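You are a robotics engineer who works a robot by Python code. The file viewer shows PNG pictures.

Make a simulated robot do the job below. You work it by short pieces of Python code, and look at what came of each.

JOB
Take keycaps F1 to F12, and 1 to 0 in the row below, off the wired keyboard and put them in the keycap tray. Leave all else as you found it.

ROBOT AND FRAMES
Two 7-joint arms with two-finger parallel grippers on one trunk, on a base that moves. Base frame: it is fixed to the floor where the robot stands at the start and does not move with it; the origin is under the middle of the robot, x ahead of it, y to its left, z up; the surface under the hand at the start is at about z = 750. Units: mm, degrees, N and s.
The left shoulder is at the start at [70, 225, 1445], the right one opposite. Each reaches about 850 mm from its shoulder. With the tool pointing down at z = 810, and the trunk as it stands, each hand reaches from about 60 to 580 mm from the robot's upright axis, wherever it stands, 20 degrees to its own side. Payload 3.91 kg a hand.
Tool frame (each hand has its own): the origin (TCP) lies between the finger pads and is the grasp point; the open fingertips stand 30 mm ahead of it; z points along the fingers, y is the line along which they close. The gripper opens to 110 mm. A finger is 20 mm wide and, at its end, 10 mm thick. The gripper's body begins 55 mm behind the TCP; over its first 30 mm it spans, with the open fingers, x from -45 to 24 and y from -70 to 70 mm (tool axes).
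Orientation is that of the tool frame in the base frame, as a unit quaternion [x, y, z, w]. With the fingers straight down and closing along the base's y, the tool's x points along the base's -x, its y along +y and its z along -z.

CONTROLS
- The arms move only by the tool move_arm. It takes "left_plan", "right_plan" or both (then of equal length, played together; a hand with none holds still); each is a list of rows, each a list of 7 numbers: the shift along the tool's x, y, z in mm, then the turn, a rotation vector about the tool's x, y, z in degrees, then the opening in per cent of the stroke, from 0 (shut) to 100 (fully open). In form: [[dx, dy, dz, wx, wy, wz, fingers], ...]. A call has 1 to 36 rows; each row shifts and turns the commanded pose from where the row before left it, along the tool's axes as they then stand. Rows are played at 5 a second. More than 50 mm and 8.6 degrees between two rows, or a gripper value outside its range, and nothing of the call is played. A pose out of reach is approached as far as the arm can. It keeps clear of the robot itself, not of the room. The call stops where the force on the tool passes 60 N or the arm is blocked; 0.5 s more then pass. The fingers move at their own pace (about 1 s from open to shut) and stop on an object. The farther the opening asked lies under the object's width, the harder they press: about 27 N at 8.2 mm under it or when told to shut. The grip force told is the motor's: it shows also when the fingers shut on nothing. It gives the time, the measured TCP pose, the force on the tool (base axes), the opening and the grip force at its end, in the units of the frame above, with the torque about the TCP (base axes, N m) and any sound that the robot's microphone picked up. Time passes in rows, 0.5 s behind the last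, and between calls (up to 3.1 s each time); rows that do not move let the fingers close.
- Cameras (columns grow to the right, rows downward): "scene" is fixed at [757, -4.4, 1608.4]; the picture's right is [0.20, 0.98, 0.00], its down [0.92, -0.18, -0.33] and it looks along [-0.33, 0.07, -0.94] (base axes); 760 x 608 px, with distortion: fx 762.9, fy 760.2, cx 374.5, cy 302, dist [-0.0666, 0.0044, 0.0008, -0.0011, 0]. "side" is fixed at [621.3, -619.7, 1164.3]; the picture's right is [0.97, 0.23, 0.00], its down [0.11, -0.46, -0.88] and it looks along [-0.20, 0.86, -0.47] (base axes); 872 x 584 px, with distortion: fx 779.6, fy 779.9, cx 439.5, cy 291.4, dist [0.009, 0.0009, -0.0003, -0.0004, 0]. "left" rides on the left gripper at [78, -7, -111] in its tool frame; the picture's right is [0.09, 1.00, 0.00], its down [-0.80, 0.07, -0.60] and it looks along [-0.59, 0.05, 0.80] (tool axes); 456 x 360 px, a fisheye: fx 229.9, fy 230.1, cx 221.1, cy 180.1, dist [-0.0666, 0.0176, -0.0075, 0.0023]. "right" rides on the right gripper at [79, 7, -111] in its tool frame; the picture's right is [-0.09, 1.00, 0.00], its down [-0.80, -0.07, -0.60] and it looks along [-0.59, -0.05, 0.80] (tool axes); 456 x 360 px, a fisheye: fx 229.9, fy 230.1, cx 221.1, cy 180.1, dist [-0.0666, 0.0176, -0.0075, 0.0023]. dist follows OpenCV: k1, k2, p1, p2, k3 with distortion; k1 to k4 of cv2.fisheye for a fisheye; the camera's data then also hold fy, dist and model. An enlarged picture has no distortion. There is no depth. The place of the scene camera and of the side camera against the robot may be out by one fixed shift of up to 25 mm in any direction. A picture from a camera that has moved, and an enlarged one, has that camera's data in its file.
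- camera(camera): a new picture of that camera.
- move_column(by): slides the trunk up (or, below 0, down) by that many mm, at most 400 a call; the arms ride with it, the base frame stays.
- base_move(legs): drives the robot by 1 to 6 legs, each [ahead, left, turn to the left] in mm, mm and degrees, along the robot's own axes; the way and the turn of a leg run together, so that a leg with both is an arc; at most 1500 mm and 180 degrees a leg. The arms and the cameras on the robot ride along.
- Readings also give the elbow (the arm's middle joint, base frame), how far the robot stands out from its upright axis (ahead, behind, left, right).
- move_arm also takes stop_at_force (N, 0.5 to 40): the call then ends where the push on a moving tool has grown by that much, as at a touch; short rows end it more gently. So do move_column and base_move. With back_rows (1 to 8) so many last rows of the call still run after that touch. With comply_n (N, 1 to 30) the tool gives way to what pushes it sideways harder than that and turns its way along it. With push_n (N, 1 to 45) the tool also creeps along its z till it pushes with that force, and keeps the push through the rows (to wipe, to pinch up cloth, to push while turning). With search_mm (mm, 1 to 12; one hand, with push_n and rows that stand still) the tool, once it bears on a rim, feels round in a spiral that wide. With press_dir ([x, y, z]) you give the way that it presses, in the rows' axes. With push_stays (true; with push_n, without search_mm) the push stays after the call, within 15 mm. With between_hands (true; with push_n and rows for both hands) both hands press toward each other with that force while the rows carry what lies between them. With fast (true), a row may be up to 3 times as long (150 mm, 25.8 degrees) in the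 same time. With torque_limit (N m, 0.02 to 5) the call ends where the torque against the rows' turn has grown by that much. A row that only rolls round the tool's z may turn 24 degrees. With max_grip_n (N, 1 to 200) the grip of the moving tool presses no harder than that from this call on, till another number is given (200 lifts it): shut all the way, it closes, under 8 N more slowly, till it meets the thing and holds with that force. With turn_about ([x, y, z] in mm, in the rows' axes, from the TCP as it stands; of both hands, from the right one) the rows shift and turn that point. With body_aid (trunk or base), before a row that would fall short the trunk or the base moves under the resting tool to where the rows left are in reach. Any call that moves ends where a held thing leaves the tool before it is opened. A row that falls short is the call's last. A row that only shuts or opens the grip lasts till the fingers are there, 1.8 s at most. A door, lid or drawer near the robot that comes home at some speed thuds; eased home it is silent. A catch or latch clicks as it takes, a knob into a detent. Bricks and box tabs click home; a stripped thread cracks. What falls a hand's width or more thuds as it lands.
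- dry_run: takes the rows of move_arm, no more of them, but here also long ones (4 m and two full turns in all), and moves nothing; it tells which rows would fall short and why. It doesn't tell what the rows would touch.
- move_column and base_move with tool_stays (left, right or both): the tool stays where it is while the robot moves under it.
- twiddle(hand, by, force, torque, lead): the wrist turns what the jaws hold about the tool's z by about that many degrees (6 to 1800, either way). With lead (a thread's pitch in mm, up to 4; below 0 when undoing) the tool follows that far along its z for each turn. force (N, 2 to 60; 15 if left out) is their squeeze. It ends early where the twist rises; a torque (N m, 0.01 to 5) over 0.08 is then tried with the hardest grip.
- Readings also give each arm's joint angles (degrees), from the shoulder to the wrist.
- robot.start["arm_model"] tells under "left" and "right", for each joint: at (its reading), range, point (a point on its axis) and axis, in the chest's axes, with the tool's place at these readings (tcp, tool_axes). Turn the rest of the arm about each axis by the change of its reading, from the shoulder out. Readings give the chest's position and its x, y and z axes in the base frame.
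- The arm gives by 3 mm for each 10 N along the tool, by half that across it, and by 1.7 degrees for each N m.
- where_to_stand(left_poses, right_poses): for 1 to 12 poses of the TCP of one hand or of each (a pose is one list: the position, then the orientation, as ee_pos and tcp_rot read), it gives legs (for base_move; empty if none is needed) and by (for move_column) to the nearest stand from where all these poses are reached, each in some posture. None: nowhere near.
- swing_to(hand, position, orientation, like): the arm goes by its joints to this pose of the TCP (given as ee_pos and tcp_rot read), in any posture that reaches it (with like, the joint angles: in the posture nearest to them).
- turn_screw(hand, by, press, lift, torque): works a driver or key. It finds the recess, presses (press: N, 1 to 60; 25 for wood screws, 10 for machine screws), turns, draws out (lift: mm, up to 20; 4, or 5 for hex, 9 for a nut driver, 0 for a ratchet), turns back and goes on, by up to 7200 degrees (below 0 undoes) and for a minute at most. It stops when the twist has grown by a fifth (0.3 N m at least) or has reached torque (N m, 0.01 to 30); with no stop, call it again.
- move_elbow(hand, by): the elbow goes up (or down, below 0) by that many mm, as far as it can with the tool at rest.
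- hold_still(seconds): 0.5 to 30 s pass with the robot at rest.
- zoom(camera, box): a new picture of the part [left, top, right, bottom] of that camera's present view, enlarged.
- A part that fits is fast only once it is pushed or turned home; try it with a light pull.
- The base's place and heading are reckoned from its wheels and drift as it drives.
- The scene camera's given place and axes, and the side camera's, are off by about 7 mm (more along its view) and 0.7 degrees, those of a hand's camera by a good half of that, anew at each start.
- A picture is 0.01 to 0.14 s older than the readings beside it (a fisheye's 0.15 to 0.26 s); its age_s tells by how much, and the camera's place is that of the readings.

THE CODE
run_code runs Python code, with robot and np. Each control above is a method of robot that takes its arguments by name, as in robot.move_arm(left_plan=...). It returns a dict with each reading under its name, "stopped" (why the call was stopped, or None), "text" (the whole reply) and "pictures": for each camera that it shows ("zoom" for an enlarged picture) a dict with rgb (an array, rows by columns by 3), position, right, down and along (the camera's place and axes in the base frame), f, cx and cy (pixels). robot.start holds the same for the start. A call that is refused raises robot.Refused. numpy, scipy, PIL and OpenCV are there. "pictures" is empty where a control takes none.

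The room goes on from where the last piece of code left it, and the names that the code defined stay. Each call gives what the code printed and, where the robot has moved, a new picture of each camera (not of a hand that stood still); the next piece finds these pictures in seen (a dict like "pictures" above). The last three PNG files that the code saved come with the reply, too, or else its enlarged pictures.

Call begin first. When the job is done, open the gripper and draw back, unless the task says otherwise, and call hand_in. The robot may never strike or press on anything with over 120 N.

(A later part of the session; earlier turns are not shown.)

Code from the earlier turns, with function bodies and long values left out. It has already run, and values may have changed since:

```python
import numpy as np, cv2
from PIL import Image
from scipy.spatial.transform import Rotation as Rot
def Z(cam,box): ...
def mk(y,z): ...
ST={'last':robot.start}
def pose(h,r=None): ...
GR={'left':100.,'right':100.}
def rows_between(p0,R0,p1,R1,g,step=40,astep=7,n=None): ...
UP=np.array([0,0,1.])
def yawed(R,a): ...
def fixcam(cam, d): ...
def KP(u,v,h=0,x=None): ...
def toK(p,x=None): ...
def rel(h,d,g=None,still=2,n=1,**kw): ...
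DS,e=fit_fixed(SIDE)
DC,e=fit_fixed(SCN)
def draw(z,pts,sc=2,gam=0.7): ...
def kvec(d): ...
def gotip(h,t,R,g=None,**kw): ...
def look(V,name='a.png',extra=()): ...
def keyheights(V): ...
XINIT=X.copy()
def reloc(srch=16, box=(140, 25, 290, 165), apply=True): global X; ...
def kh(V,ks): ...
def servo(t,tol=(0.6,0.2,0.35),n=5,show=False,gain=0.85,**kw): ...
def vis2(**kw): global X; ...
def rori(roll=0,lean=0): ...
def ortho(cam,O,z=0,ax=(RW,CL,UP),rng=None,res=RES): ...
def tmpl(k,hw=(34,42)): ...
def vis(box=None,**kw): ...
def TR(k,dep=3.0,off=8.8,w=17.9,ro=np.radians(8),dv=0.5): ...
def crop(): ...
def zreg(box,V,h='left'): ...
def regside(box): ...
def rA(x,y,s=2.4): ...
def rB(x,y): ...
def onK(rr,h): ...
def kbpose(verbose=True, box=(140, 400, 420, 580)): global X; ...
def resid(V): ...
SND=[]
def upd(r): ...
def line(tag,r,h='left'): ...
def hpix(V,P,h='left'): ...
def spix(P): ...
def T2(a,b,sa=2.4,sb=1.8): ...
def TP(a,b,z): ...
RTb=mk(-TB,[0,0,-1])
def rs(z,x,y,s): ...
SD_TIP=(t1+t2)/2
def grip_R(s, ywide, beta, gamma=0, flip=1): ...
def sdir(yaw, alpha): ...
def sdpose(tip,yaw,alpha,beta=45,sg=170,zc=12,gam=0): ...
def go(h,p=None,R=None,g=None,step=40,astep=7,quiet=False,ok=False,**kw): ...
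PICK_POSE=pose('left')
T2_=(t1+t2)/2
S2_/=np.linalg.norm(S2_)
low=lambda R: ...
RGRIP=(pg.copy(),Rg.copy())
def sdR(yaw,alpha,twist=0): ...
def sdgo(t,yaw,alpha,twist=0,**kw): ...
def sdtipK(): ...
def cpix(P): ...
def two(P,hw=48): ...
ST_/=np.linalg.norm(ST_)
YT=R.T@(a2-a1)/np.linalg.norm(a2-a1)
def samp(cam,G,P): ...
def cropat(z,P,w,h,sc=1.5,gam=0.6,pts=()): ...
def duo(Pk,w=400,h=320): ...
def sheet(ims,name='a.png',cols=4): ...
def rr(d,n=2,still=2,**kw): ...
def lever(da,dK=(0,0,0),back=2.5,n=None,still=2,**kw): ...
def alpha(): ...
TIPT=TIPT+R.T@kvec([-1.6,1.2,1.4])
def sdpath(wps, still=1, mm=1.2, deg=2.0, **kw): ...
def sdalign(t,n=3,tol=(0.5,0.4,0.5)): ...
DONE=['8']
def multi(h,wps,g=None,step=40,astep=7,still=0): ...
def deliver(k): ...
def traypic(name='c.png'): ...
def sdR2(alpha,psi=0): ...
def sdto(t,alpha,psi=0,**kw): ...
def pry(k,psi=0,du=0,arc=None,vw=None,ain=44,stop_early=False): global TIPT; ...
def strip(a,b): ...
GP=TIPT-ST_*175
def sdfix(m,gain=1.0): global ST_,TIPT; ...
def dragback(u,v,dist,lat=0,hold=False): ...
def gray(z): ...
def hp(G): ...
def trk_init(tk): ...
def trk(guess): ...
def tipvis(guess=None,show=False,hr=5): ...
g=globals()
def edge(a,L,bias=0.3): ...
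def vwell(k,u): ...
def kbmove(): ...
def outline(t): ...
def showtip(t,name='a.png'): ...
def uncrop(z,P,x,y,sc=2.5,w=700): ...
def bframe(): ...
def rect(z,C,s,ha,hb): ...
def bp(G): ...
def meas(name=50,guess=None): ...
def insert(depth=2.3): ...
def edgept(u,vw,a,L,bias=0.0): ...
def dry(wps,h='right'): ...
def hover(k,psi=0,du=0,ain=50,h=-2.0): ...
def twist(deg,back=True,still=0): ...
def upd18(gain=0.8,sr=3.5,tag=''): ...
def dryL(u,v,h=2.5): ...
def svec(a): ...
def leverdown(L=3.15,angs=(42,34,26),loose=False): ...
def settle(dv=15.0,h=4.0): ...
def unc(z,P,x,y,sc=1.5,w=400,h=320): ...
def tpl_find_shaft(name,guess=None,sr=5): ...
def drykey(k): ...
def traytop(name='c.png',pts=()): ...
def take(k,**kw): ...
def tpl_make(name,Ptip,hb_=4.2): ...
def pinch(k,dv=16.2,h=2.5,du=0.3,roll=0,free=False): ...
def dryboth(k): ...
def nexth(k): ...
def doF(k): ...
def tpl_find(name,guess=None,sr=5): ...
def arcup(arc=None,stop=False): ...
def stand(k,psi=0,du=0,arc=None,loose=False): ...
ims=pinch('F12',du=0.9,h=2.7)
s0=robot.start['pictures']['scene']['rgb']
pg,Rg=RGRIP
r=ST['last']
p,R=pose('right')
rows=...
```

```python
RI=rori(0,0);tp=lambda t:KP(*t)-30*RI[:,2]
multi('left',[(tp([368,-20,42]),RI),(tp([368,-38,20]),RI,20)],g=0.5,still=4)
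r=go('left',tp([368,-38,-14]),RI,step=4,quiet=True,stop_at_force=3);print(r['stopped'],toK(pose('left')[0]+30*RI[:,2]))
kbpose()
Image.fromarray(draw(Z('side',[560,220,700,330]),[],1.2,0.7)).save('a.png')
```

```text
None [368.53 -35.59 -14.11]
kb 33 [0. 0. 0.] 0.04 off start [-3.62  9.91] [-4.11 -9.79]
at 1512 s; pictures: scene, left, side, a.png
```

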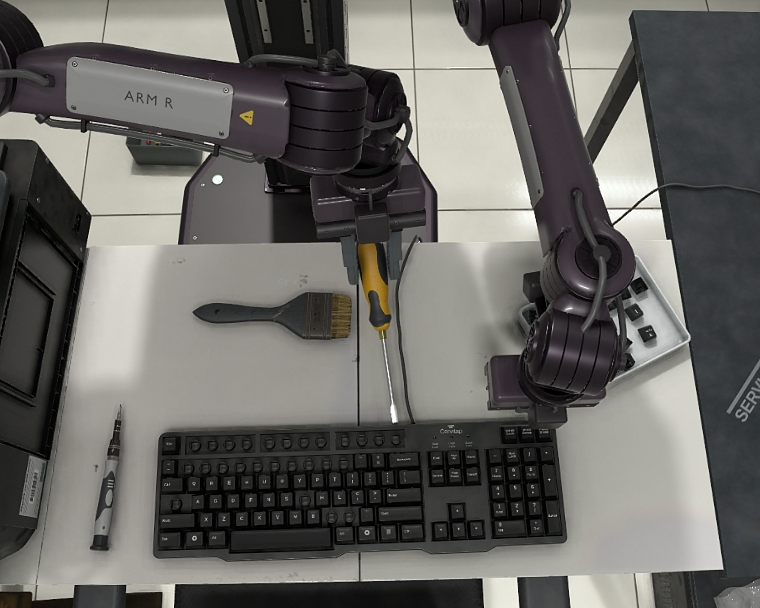

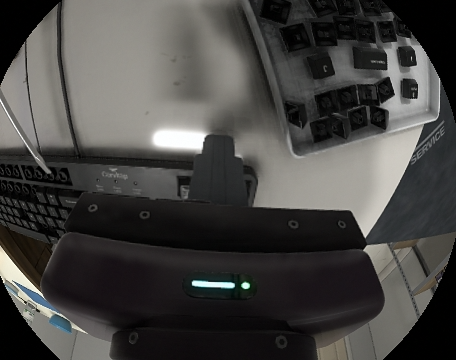

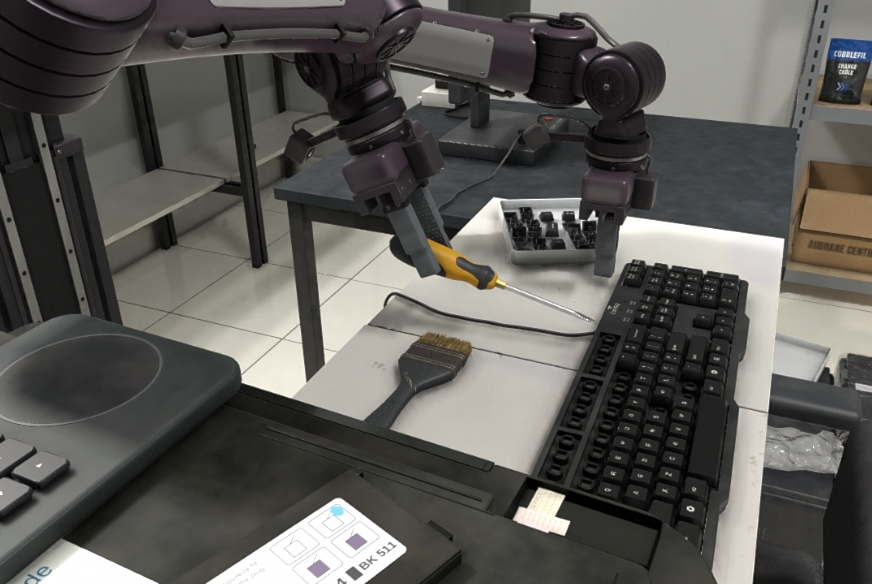

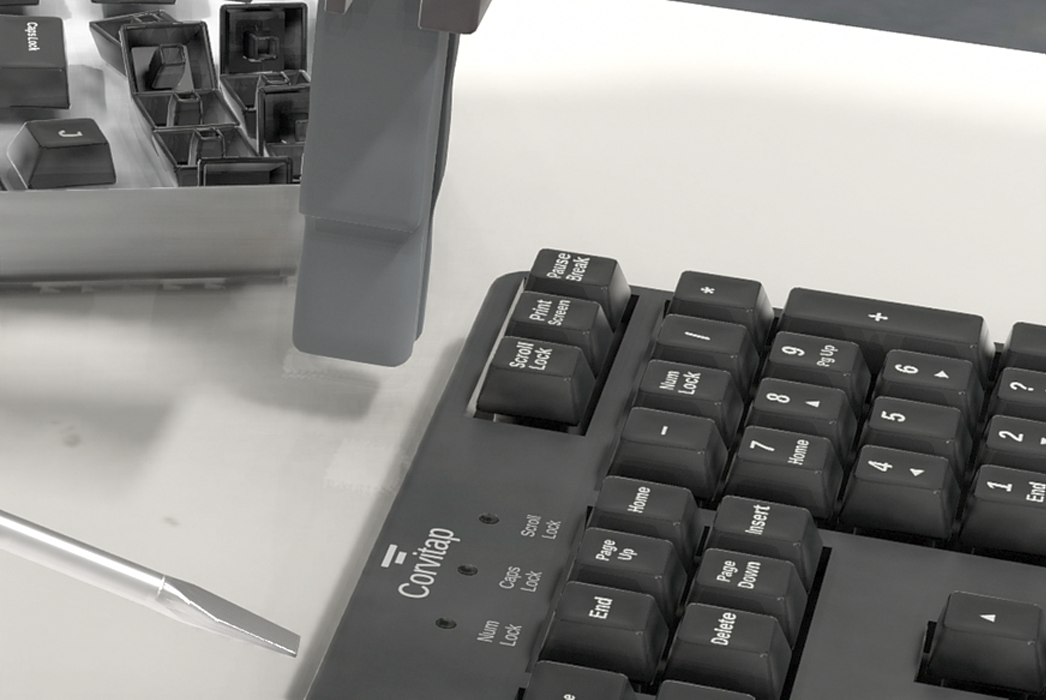

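```python
r=rel('left',[0,0,-2.5],n=2,still=0,stop_at_force=3)
for i in range(8):
    r=rel('left',kvec([0,3,0]),n=3,still=1,stop_at_force=6);kbpose();off=toK(KP(400,0),XINIT)[1]
    if r['stopped'] or off>-1.8: print(r['stopped']);break
r=rel('left',kvec([0,-8,0]),n=3,still=0);r=rel('left',[0,0,70],n=5,still=1);kbpose();print(SND[-2:])
```

```text
kb 33 [-0. -0.  0.] 0.04 off start [-3.62  9.91] [-4.11 -9.79]
kb 33 [-0.  0. -0.] 0.04 off start [-3.62  9.91] [-4.11 -9.79]
kb 33 [-0.  0. -0.] 0.04 off start [-3.62  9.91] [-4.11 -9.79]
kb 33 [ 0.15  0.17 -0.41] 0.04 off start [-3.42 10.02] [-3.78 -6.81]
kb 33 [ 0.16  0.34 -0.53] 0.04 off start [-3.06 10.11] [-3.28 -2.99]
kb 33 [ 0.15  0.3  -0.37] 0.04 off start [-2.74 10.2 ] [-2.88 -0.32]
None
kb 33 [ 0.    0.   -0.02] 0.04 off start [-2.73 10.21] [-2.87 -0.19]
[(1430.3, 'heard: pop'), (1477.6, 'heard: pop')]
at 1522 s; pictures: scene, left, side, 2963_zoom.png, 2965_zoom.png, 2968_zoom.png
```

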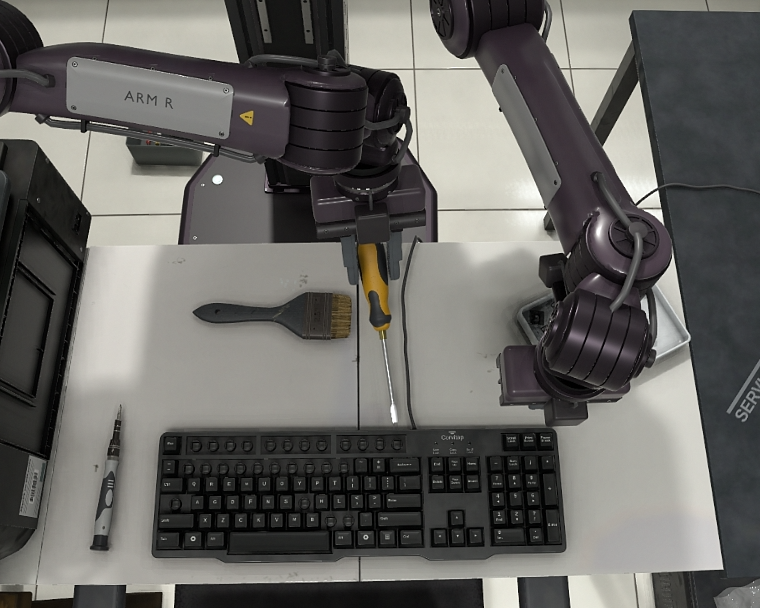

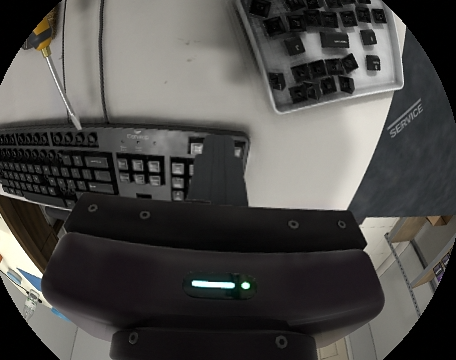

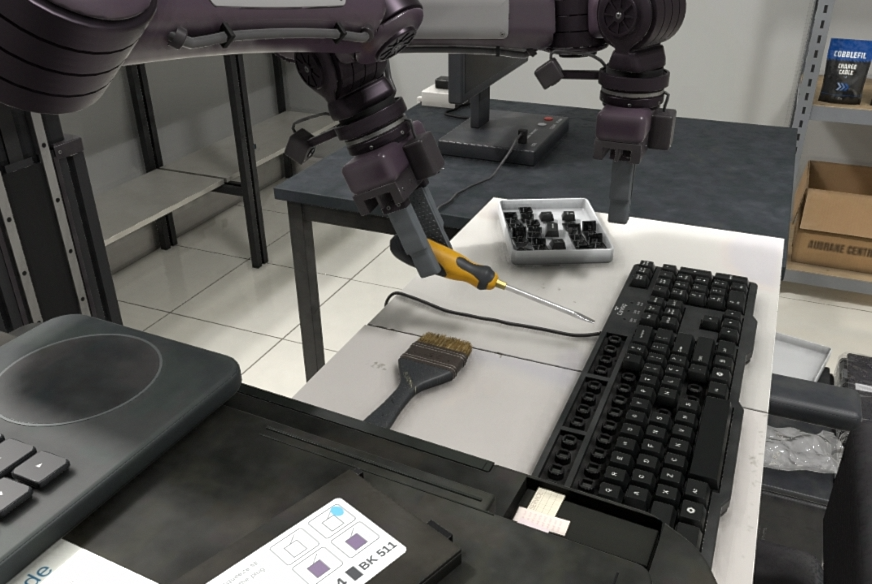

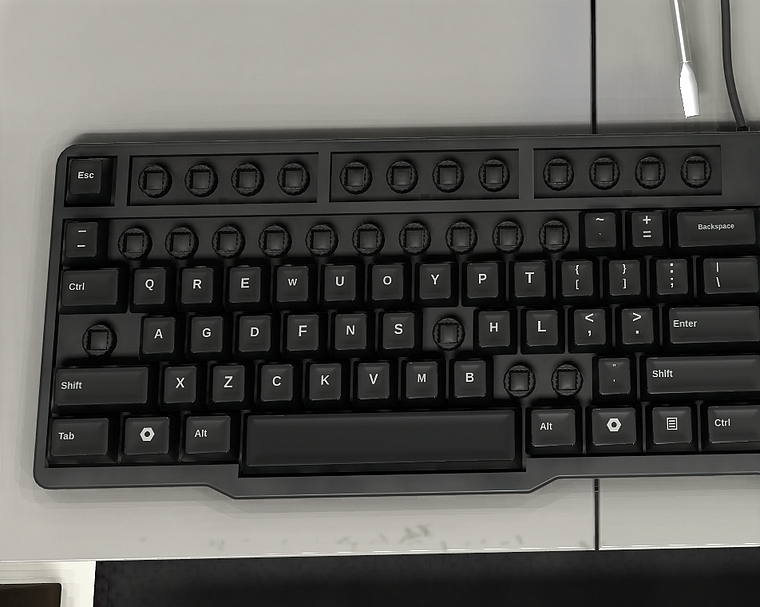

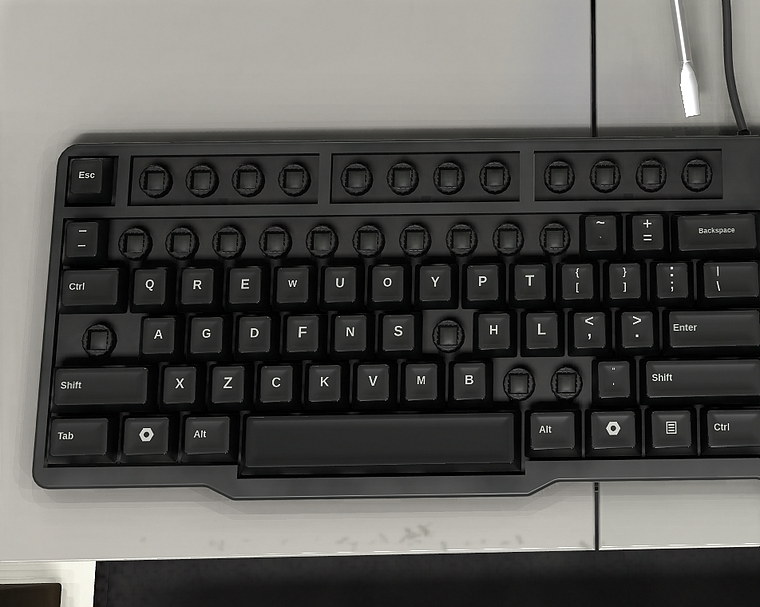

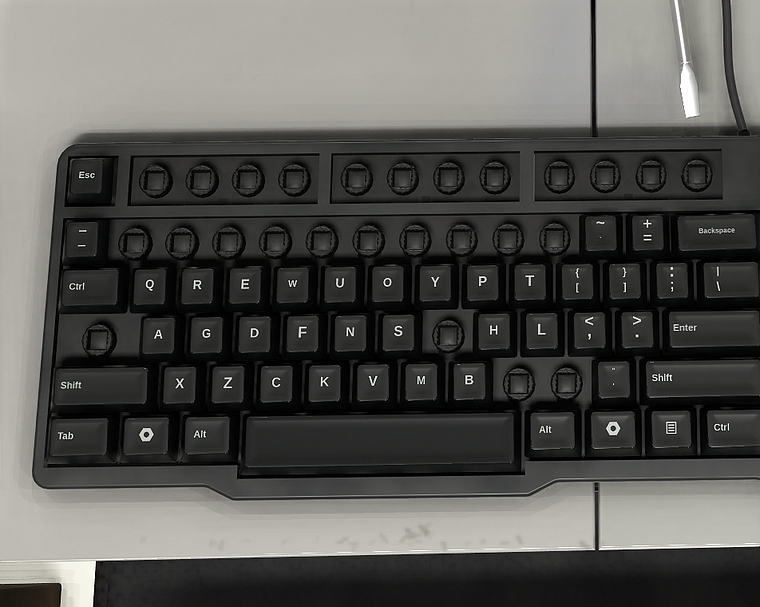

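```python
RP=mk([0,1,0],[0,0,-1]);print(RP,pose('left')[1])
p,R=pose('left');go('left',[560,320,900],R,g=0.5,step=30);r=ST['last'];print(r['left_elbow'],r['left_joint angles'])
p,R=pose('right');rows=rows_between(p,R,p+[0,0,40],R,0)+rows_between(p+[0,0,40],R,pg+[0,0,70],Rg,0,30,5)+rows_between(pg+[0,0,70],Rg,pg,Rg,0,20)
print(len(rows),robot.dry_run(right_plan=rows)['text'])
```

```text
[[-1.  0.  0.]
 [ 0.  1.  0.]
 [ 0.  0. -1.]] [[-0.99  0.15 -0.  ]
 [ 0.15  0.99 -0.  ]
 [-0.   -0.   -1.  ]]
left t 1523.3 p [601.9, 202.9, 867.1] F [-0.4, -0.4, 0.2] M [0.03, 0.0, -0.01] w 0.1 g 8.6 stop None
  !! ["left hand out of reach, approached as far as the arm can: row 1 (row 1: the arm would meet the robot's body; short by 10.0 mm and 0.0 degrees)"] [14.5, -2.4, 30.2, 83.2, -64.2, -100.1, 37.8]
Traceback (most recent call last):
  File "code153", line 2, in <module>
    p,R=pose('left');go('left',[560,320,900],R,g=0.5,step=30);r=ST['last'];print(r['left_elbow'],r['left_joint angles'])
                     ~~^^^^^^^^^^^^^^^^^^^^^^^^^^^^^^^^^^^^^^
  File "code49", line 7, in go
    if not ok: raise RuntimeError('short')
               ^^^^^^^^^^^^^^^^^^^^^^^^^^^
RuntimeError: short
at 1523 s; pictures: scene, left, side
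```

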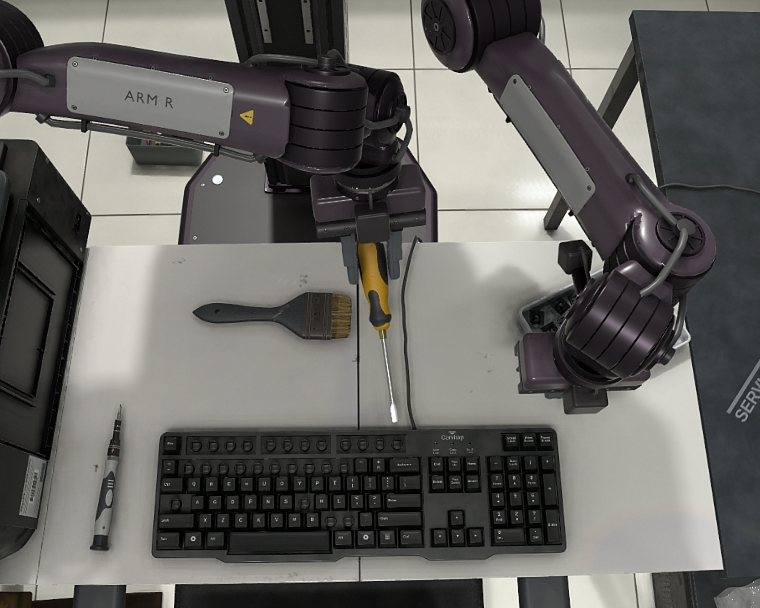

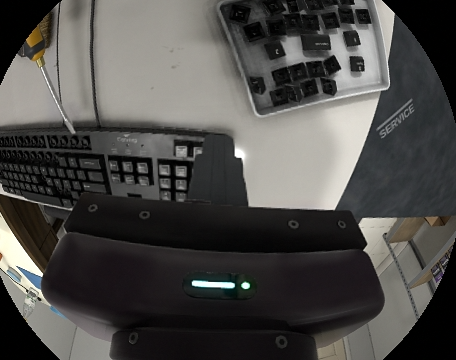

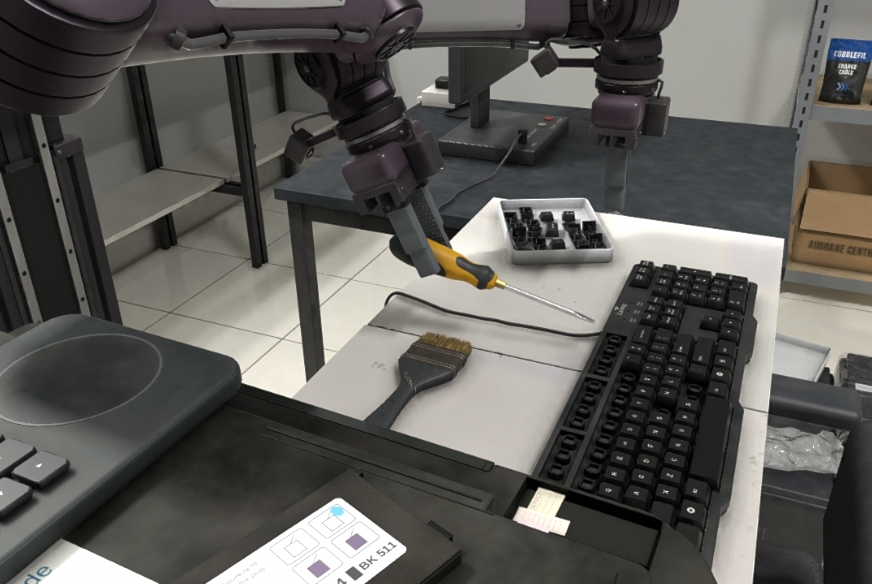

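```python
multi('left',[(KP(360,10,78),yawed(rori(0,0),45))],step=20,astep=5);r=ST['last'];print(r['left_elbow'],r['left_joint angles'])
multi('left',[(TP(130,70,860),RTb)],step=25,astep=5,still=1);r=ST['last'];print(r['left_ee_pos'],r['left_elbow'],r['left_joint angles'])
p,R=pose('right');rows=rows_between(p,R,p+[0,0,40],R,0)+rows_between(p+[0,0,40],R,pg+[0,0,70],Rg,0,30,5)+rows_between(pg+[0,0,70],Rg,pg,Rg,0,20)
print(len(rows),robot.dry_run(right_plan=rows)['text'])
```

```text
[300.7, 192.5, 1051.7] [18.3, 3.7, 14.3, 73.4, -35.8, -92.1, 67.9]
[524.2, 348.0, 862.7] [201.1, 190.6, 1027.7] [-0.3, -2.5, 40.2, 99.1, -12.7, -97.3, 89.5]
10 right hand would fall short: row 10 (row 10: the arm would meet the robot's body; short by 7.0 mm and 0.0 degrees; the last pose is in reach with the trunk moved by -50.0 mm; with body_aid the robot looks for a place from which the rows are in reach)
at 1529 s; pictures: scene, left, side
```

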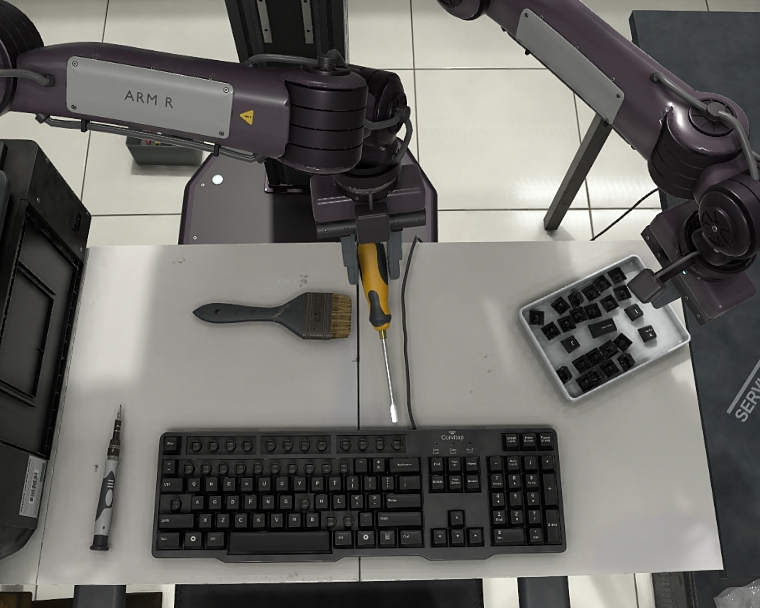

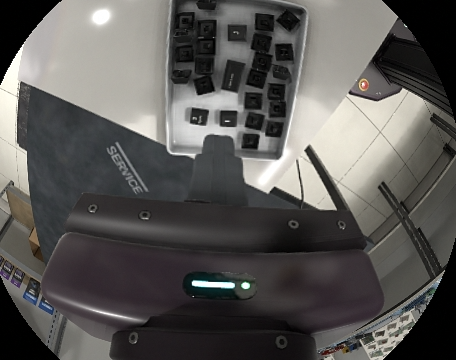

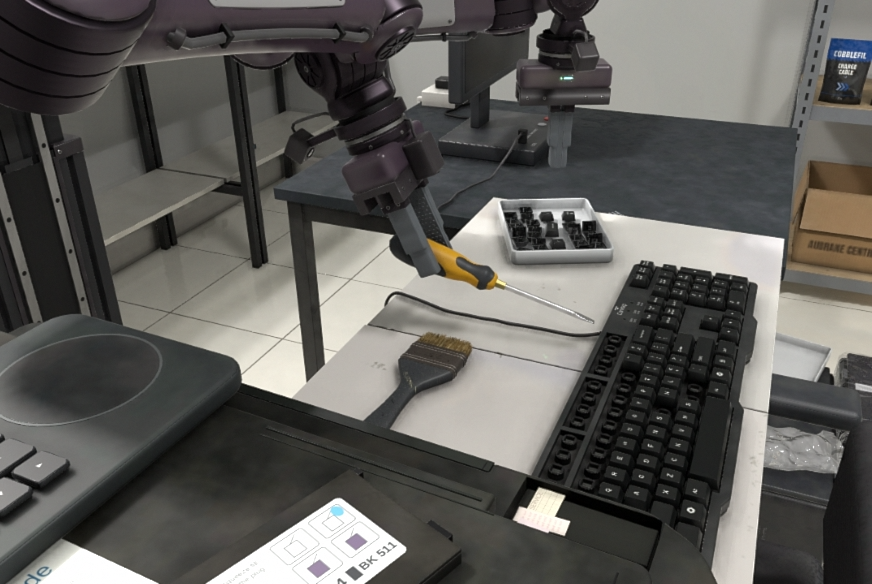

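```python
p,R=pose('right');GR['right']=0
# shaft at 3.5 deg down, same grip point as before
s_now=Rg@ST_;ax=np.cross(UP,s_now);ax/=np.linalg.norm(ax);a_now=np.degrees(np.arcsin(-s_now[2]));print(a_now)
Rg2=Rot.from_rotvec(ax*(3.2-a_now),degrees=True).as_matrix()@Rg;pg2=pg+Rg@GP-Rg2@GP;print(pg2,pg2+Rg2@TIPT)
multi('right',[(p+[0,0,35],R),(pg2+[0,0,65],Rg2,25)],astep=4,still=1);r=ST['last'];print(r['right_joint angles'],r['right_elbow'])
r=upd(robot.move_column(by=-25));print(r['chest position'],r['right_ee_pos'],r['left_ee_pos'])
p,R=pose('right');print(robot.dry_run(right_plan=rows_between(p,R,pg2+[0,0,-4],Rg2,0,10))['text'])
```

```text
2.260368434448988
[424.54 135.15 783.59] [603.02 171.27 758.63]
[52.3, -14.6, -113.3, 76.9, -37.2, -66.8, 134.5] [328.6, -202.0, 1145.9]
[75.5, -12.2, 1307.0] [425.8, 133.3, 823.7] [525.6, 346.2, 837.8]
every row is in reach
at 1532 s; pictures: scene, right, left, side
```

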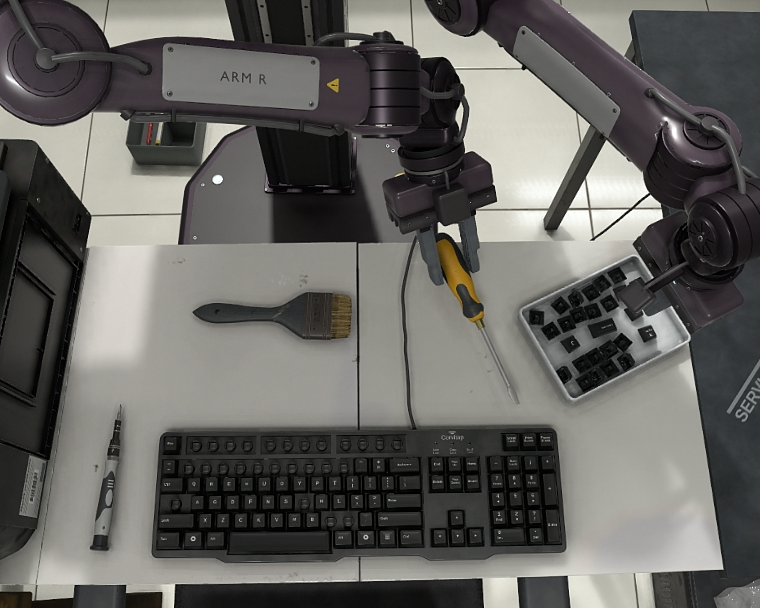

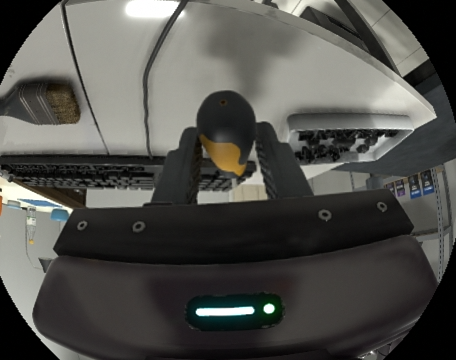

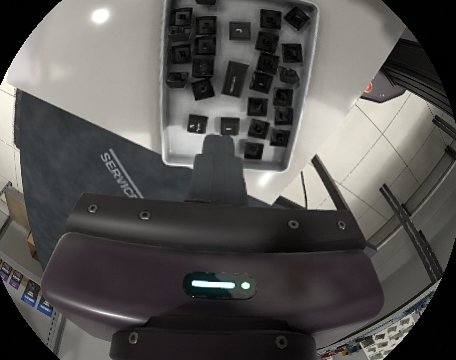

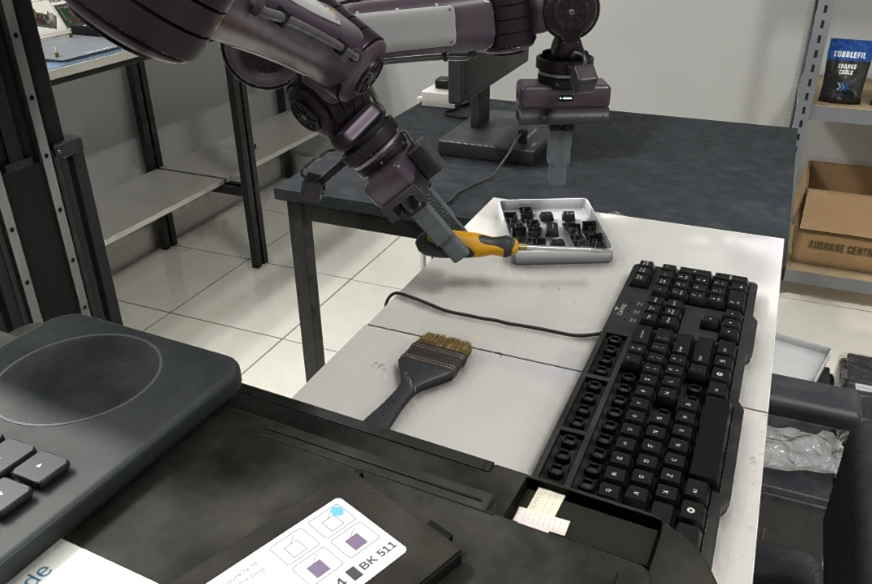

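```python
r=go('right',pg2+[0,0,10],Rg2,step=8,quiet=True,stop_at_force=4);print(r['stopped'],r['right_ee_pos'])
r=rel('right',[0,0,-14],n=14,still=0,stop_at_force=2.0);print(r['stopped'],r['right_ee_pos'],r['right_ft_force'])
r=upd(robot.hold_still(seconds=1));print(r['right_mean force'],r['right_ee_pos'])
Image.fromarray(draw(Z('side',[390,215,610,345]),[],1.5,0.8)).save('a.png')
```

```text
None [423.8, 135.9, 793.2]
stopped in row 12 (right hand): the force on the tool changed by as much as was asked; the commanded pose now lies on the row's line, as far along as the tool got [424.5, 135.8, 783.4] [-0.5, -0.2, -0.4]
[-0.21, 0.11, -0.52] [424.7, 135.6, 783.4]
at 1538 s; pictures: scene, right, side, a.png
```

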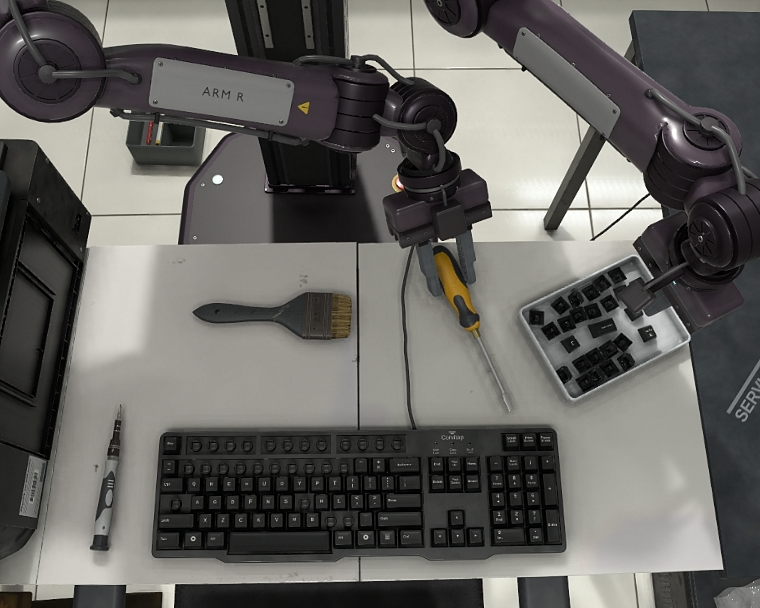

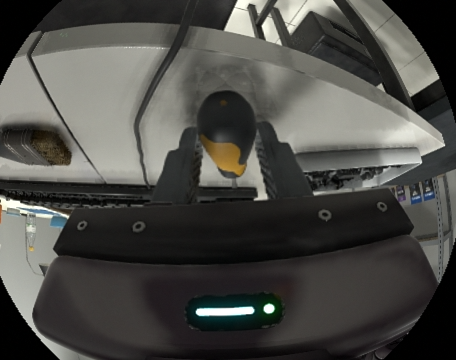

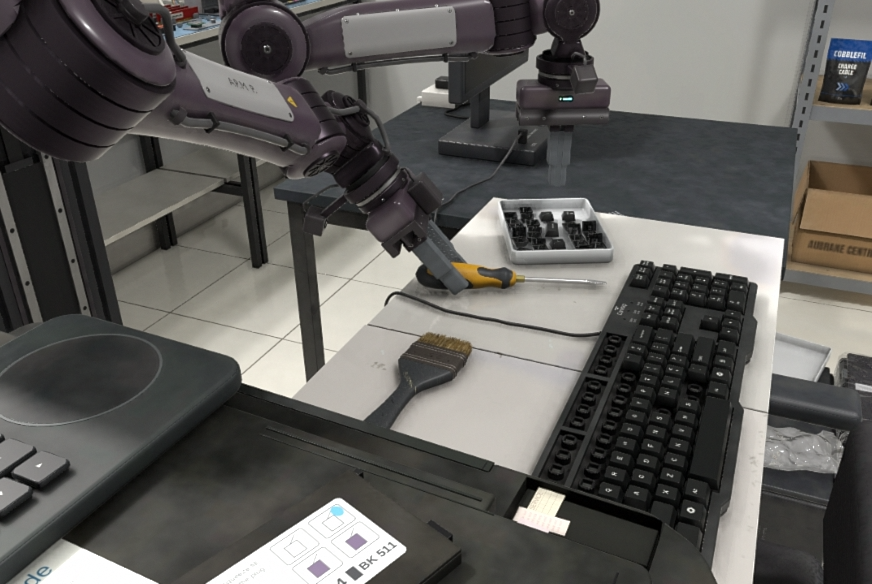

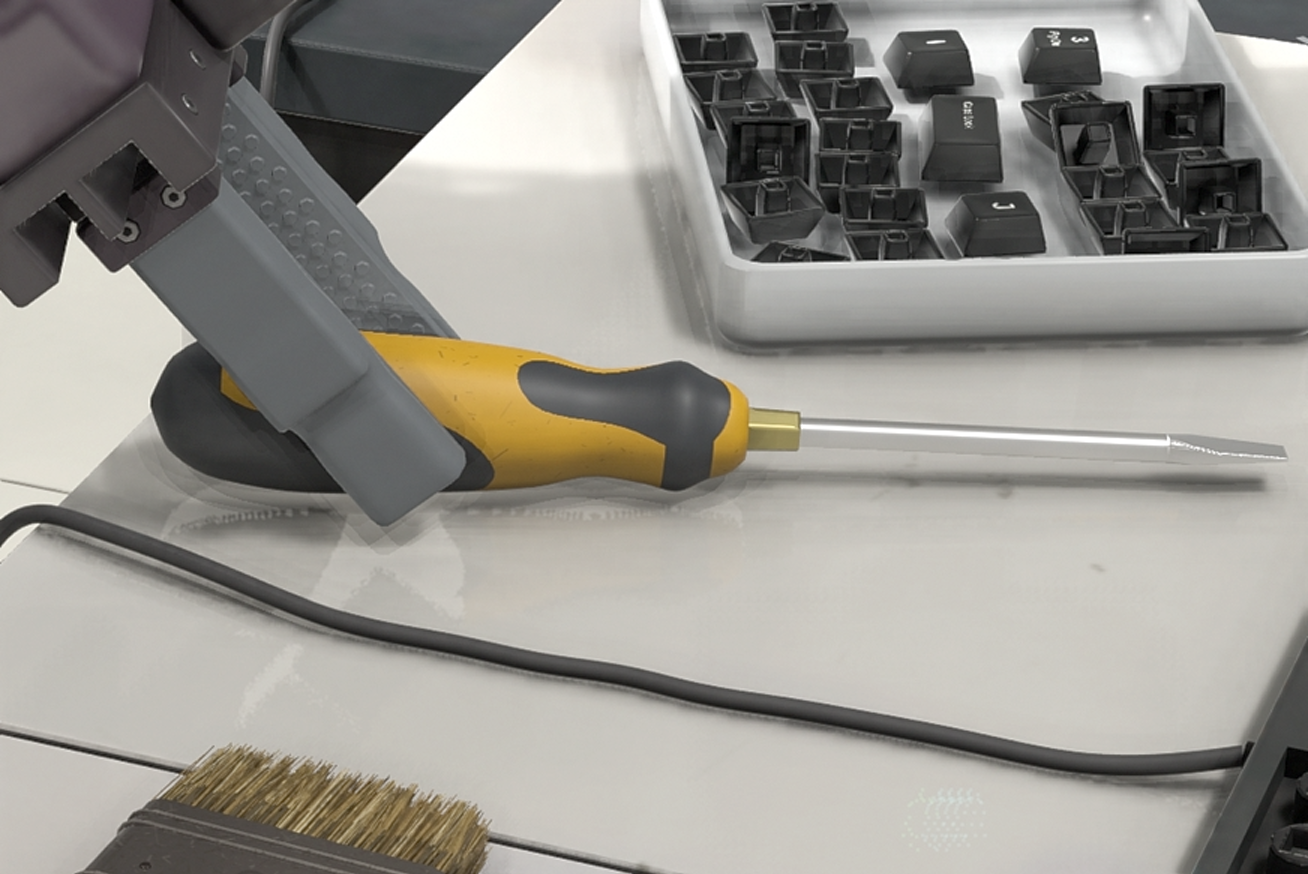

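```python
GR['right']=38
r=upd(robot.move_arm(right_plan=[[0,0,0,0,0,0,v] for v in (28,31,34,38,38,38,38)]));print(r['right_gripper_width'])
r=upd(robot.hold_still(seconds=1.5))
r=rel('right',[0,0,50],n=8,still=1);print(r['stopped'],r['right_ee_pos'],r['right_joint angles'],[l for l in r['text'].split('\n') if 'reach' in l])
Image.fromarray(draw(Z('side',[390,215,610,345]),[],1.5,0.8)).save('a.png')
```

```text
41.6
None [422.6, 137.3, 832.6] [38.5, -6.1, -105.1, 81.3, 0.4, -73.5, 86.7] []
at 1544 s; pictures: scene, right, side, a.png
```

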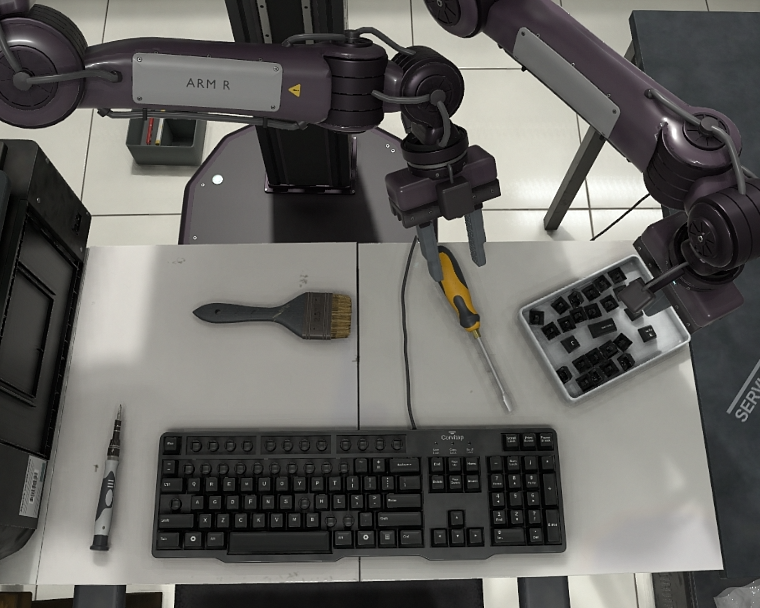

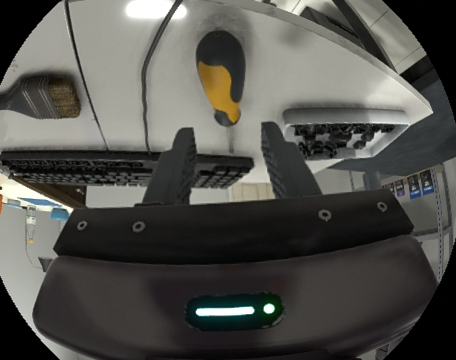

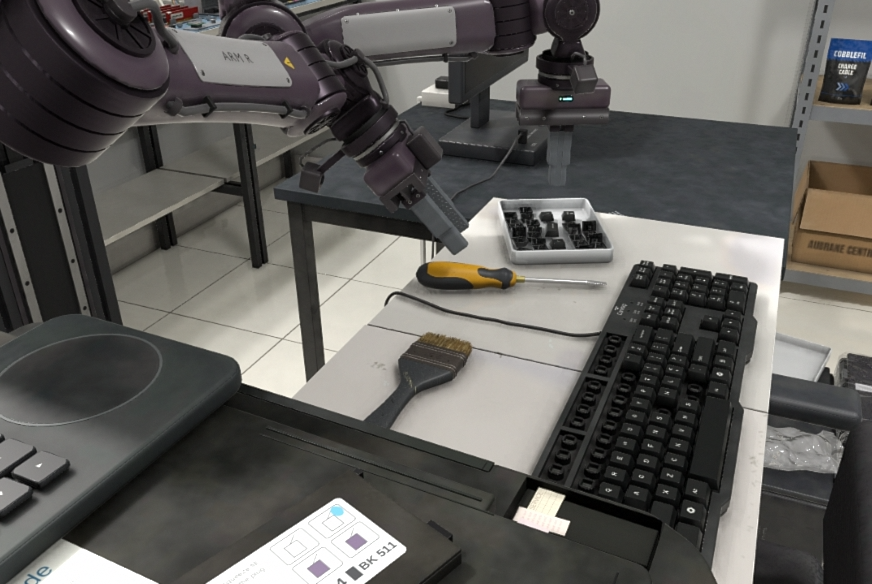

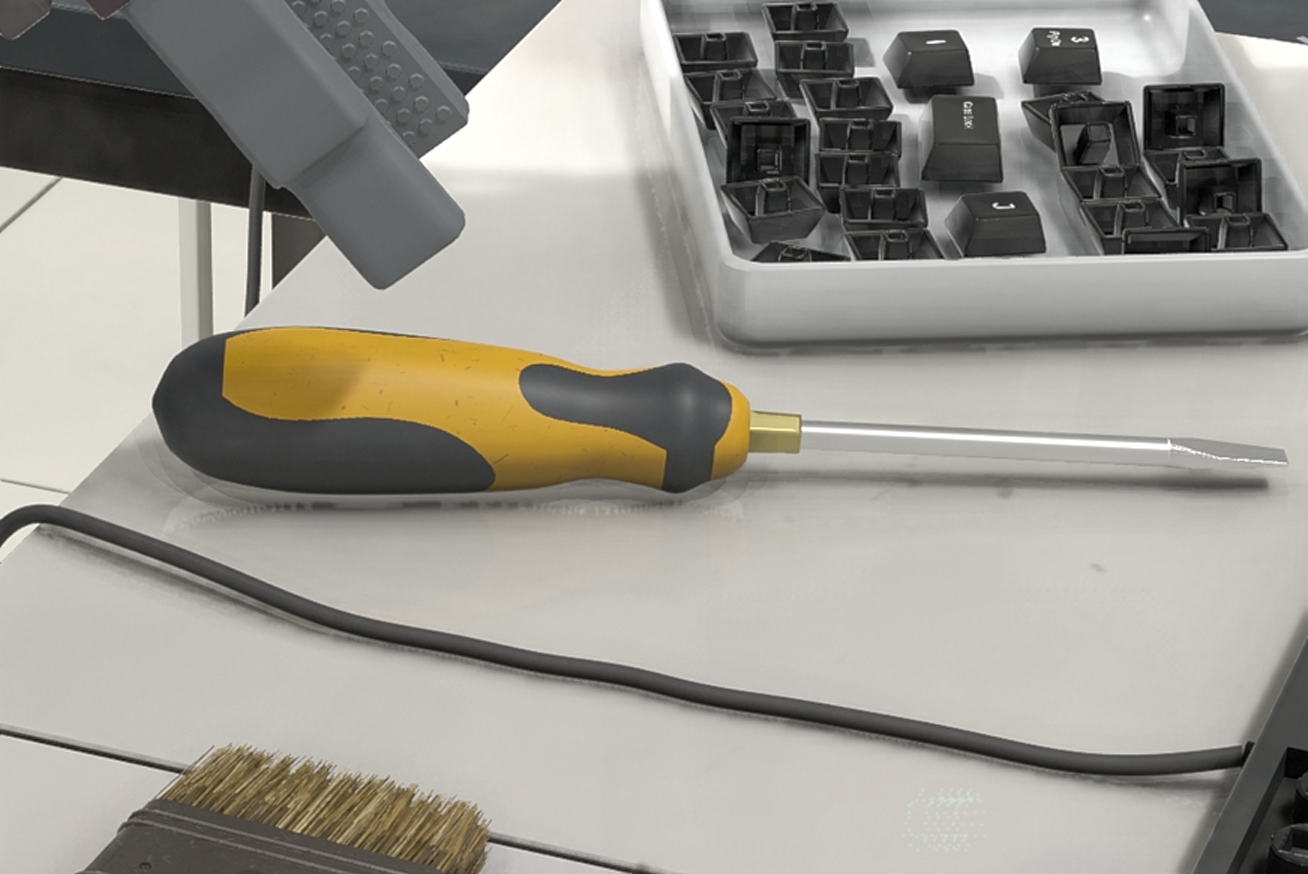

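```python
r=upd(robot.move_column(by=53));print(r['chest position'])
R1=sdR2(18,0);p1=KP(70,-20,45)-R1@TIPT;p,R=pose('right');print(p1)
print(robot.dry_run(right_plan=rows_between(p,R,p1,R1,38,30,4))['text'])
go('right',p1,R1,step=30,astep=4)
zc=fixcam(Z('scene',[390,225,615,425]),DC);zs=fixcam(Z('side',[390,215,630,345]),DS)
pts=[T2_,T2_-S2_*156.5]
Image.fromarray(draw(zc,pts,1.5,0.8)).save('a.png');Image.fromarray(draw(zs,pts,1.5,0.8)).save('b.png')
```

```text
[74.9, -11.1, 1357.0]
[405.74 -80.41 890.12]
every row is in reach
right t 1548.0 p [404.1, -81.0, 890.2] F [-0.3, -0.3, -0.3] M [0.02, 0.02, 0.0] w 41.6 g 0.0 stop None
at 1548 s; pictures: scene, right, left, side, a.png, b.png
```

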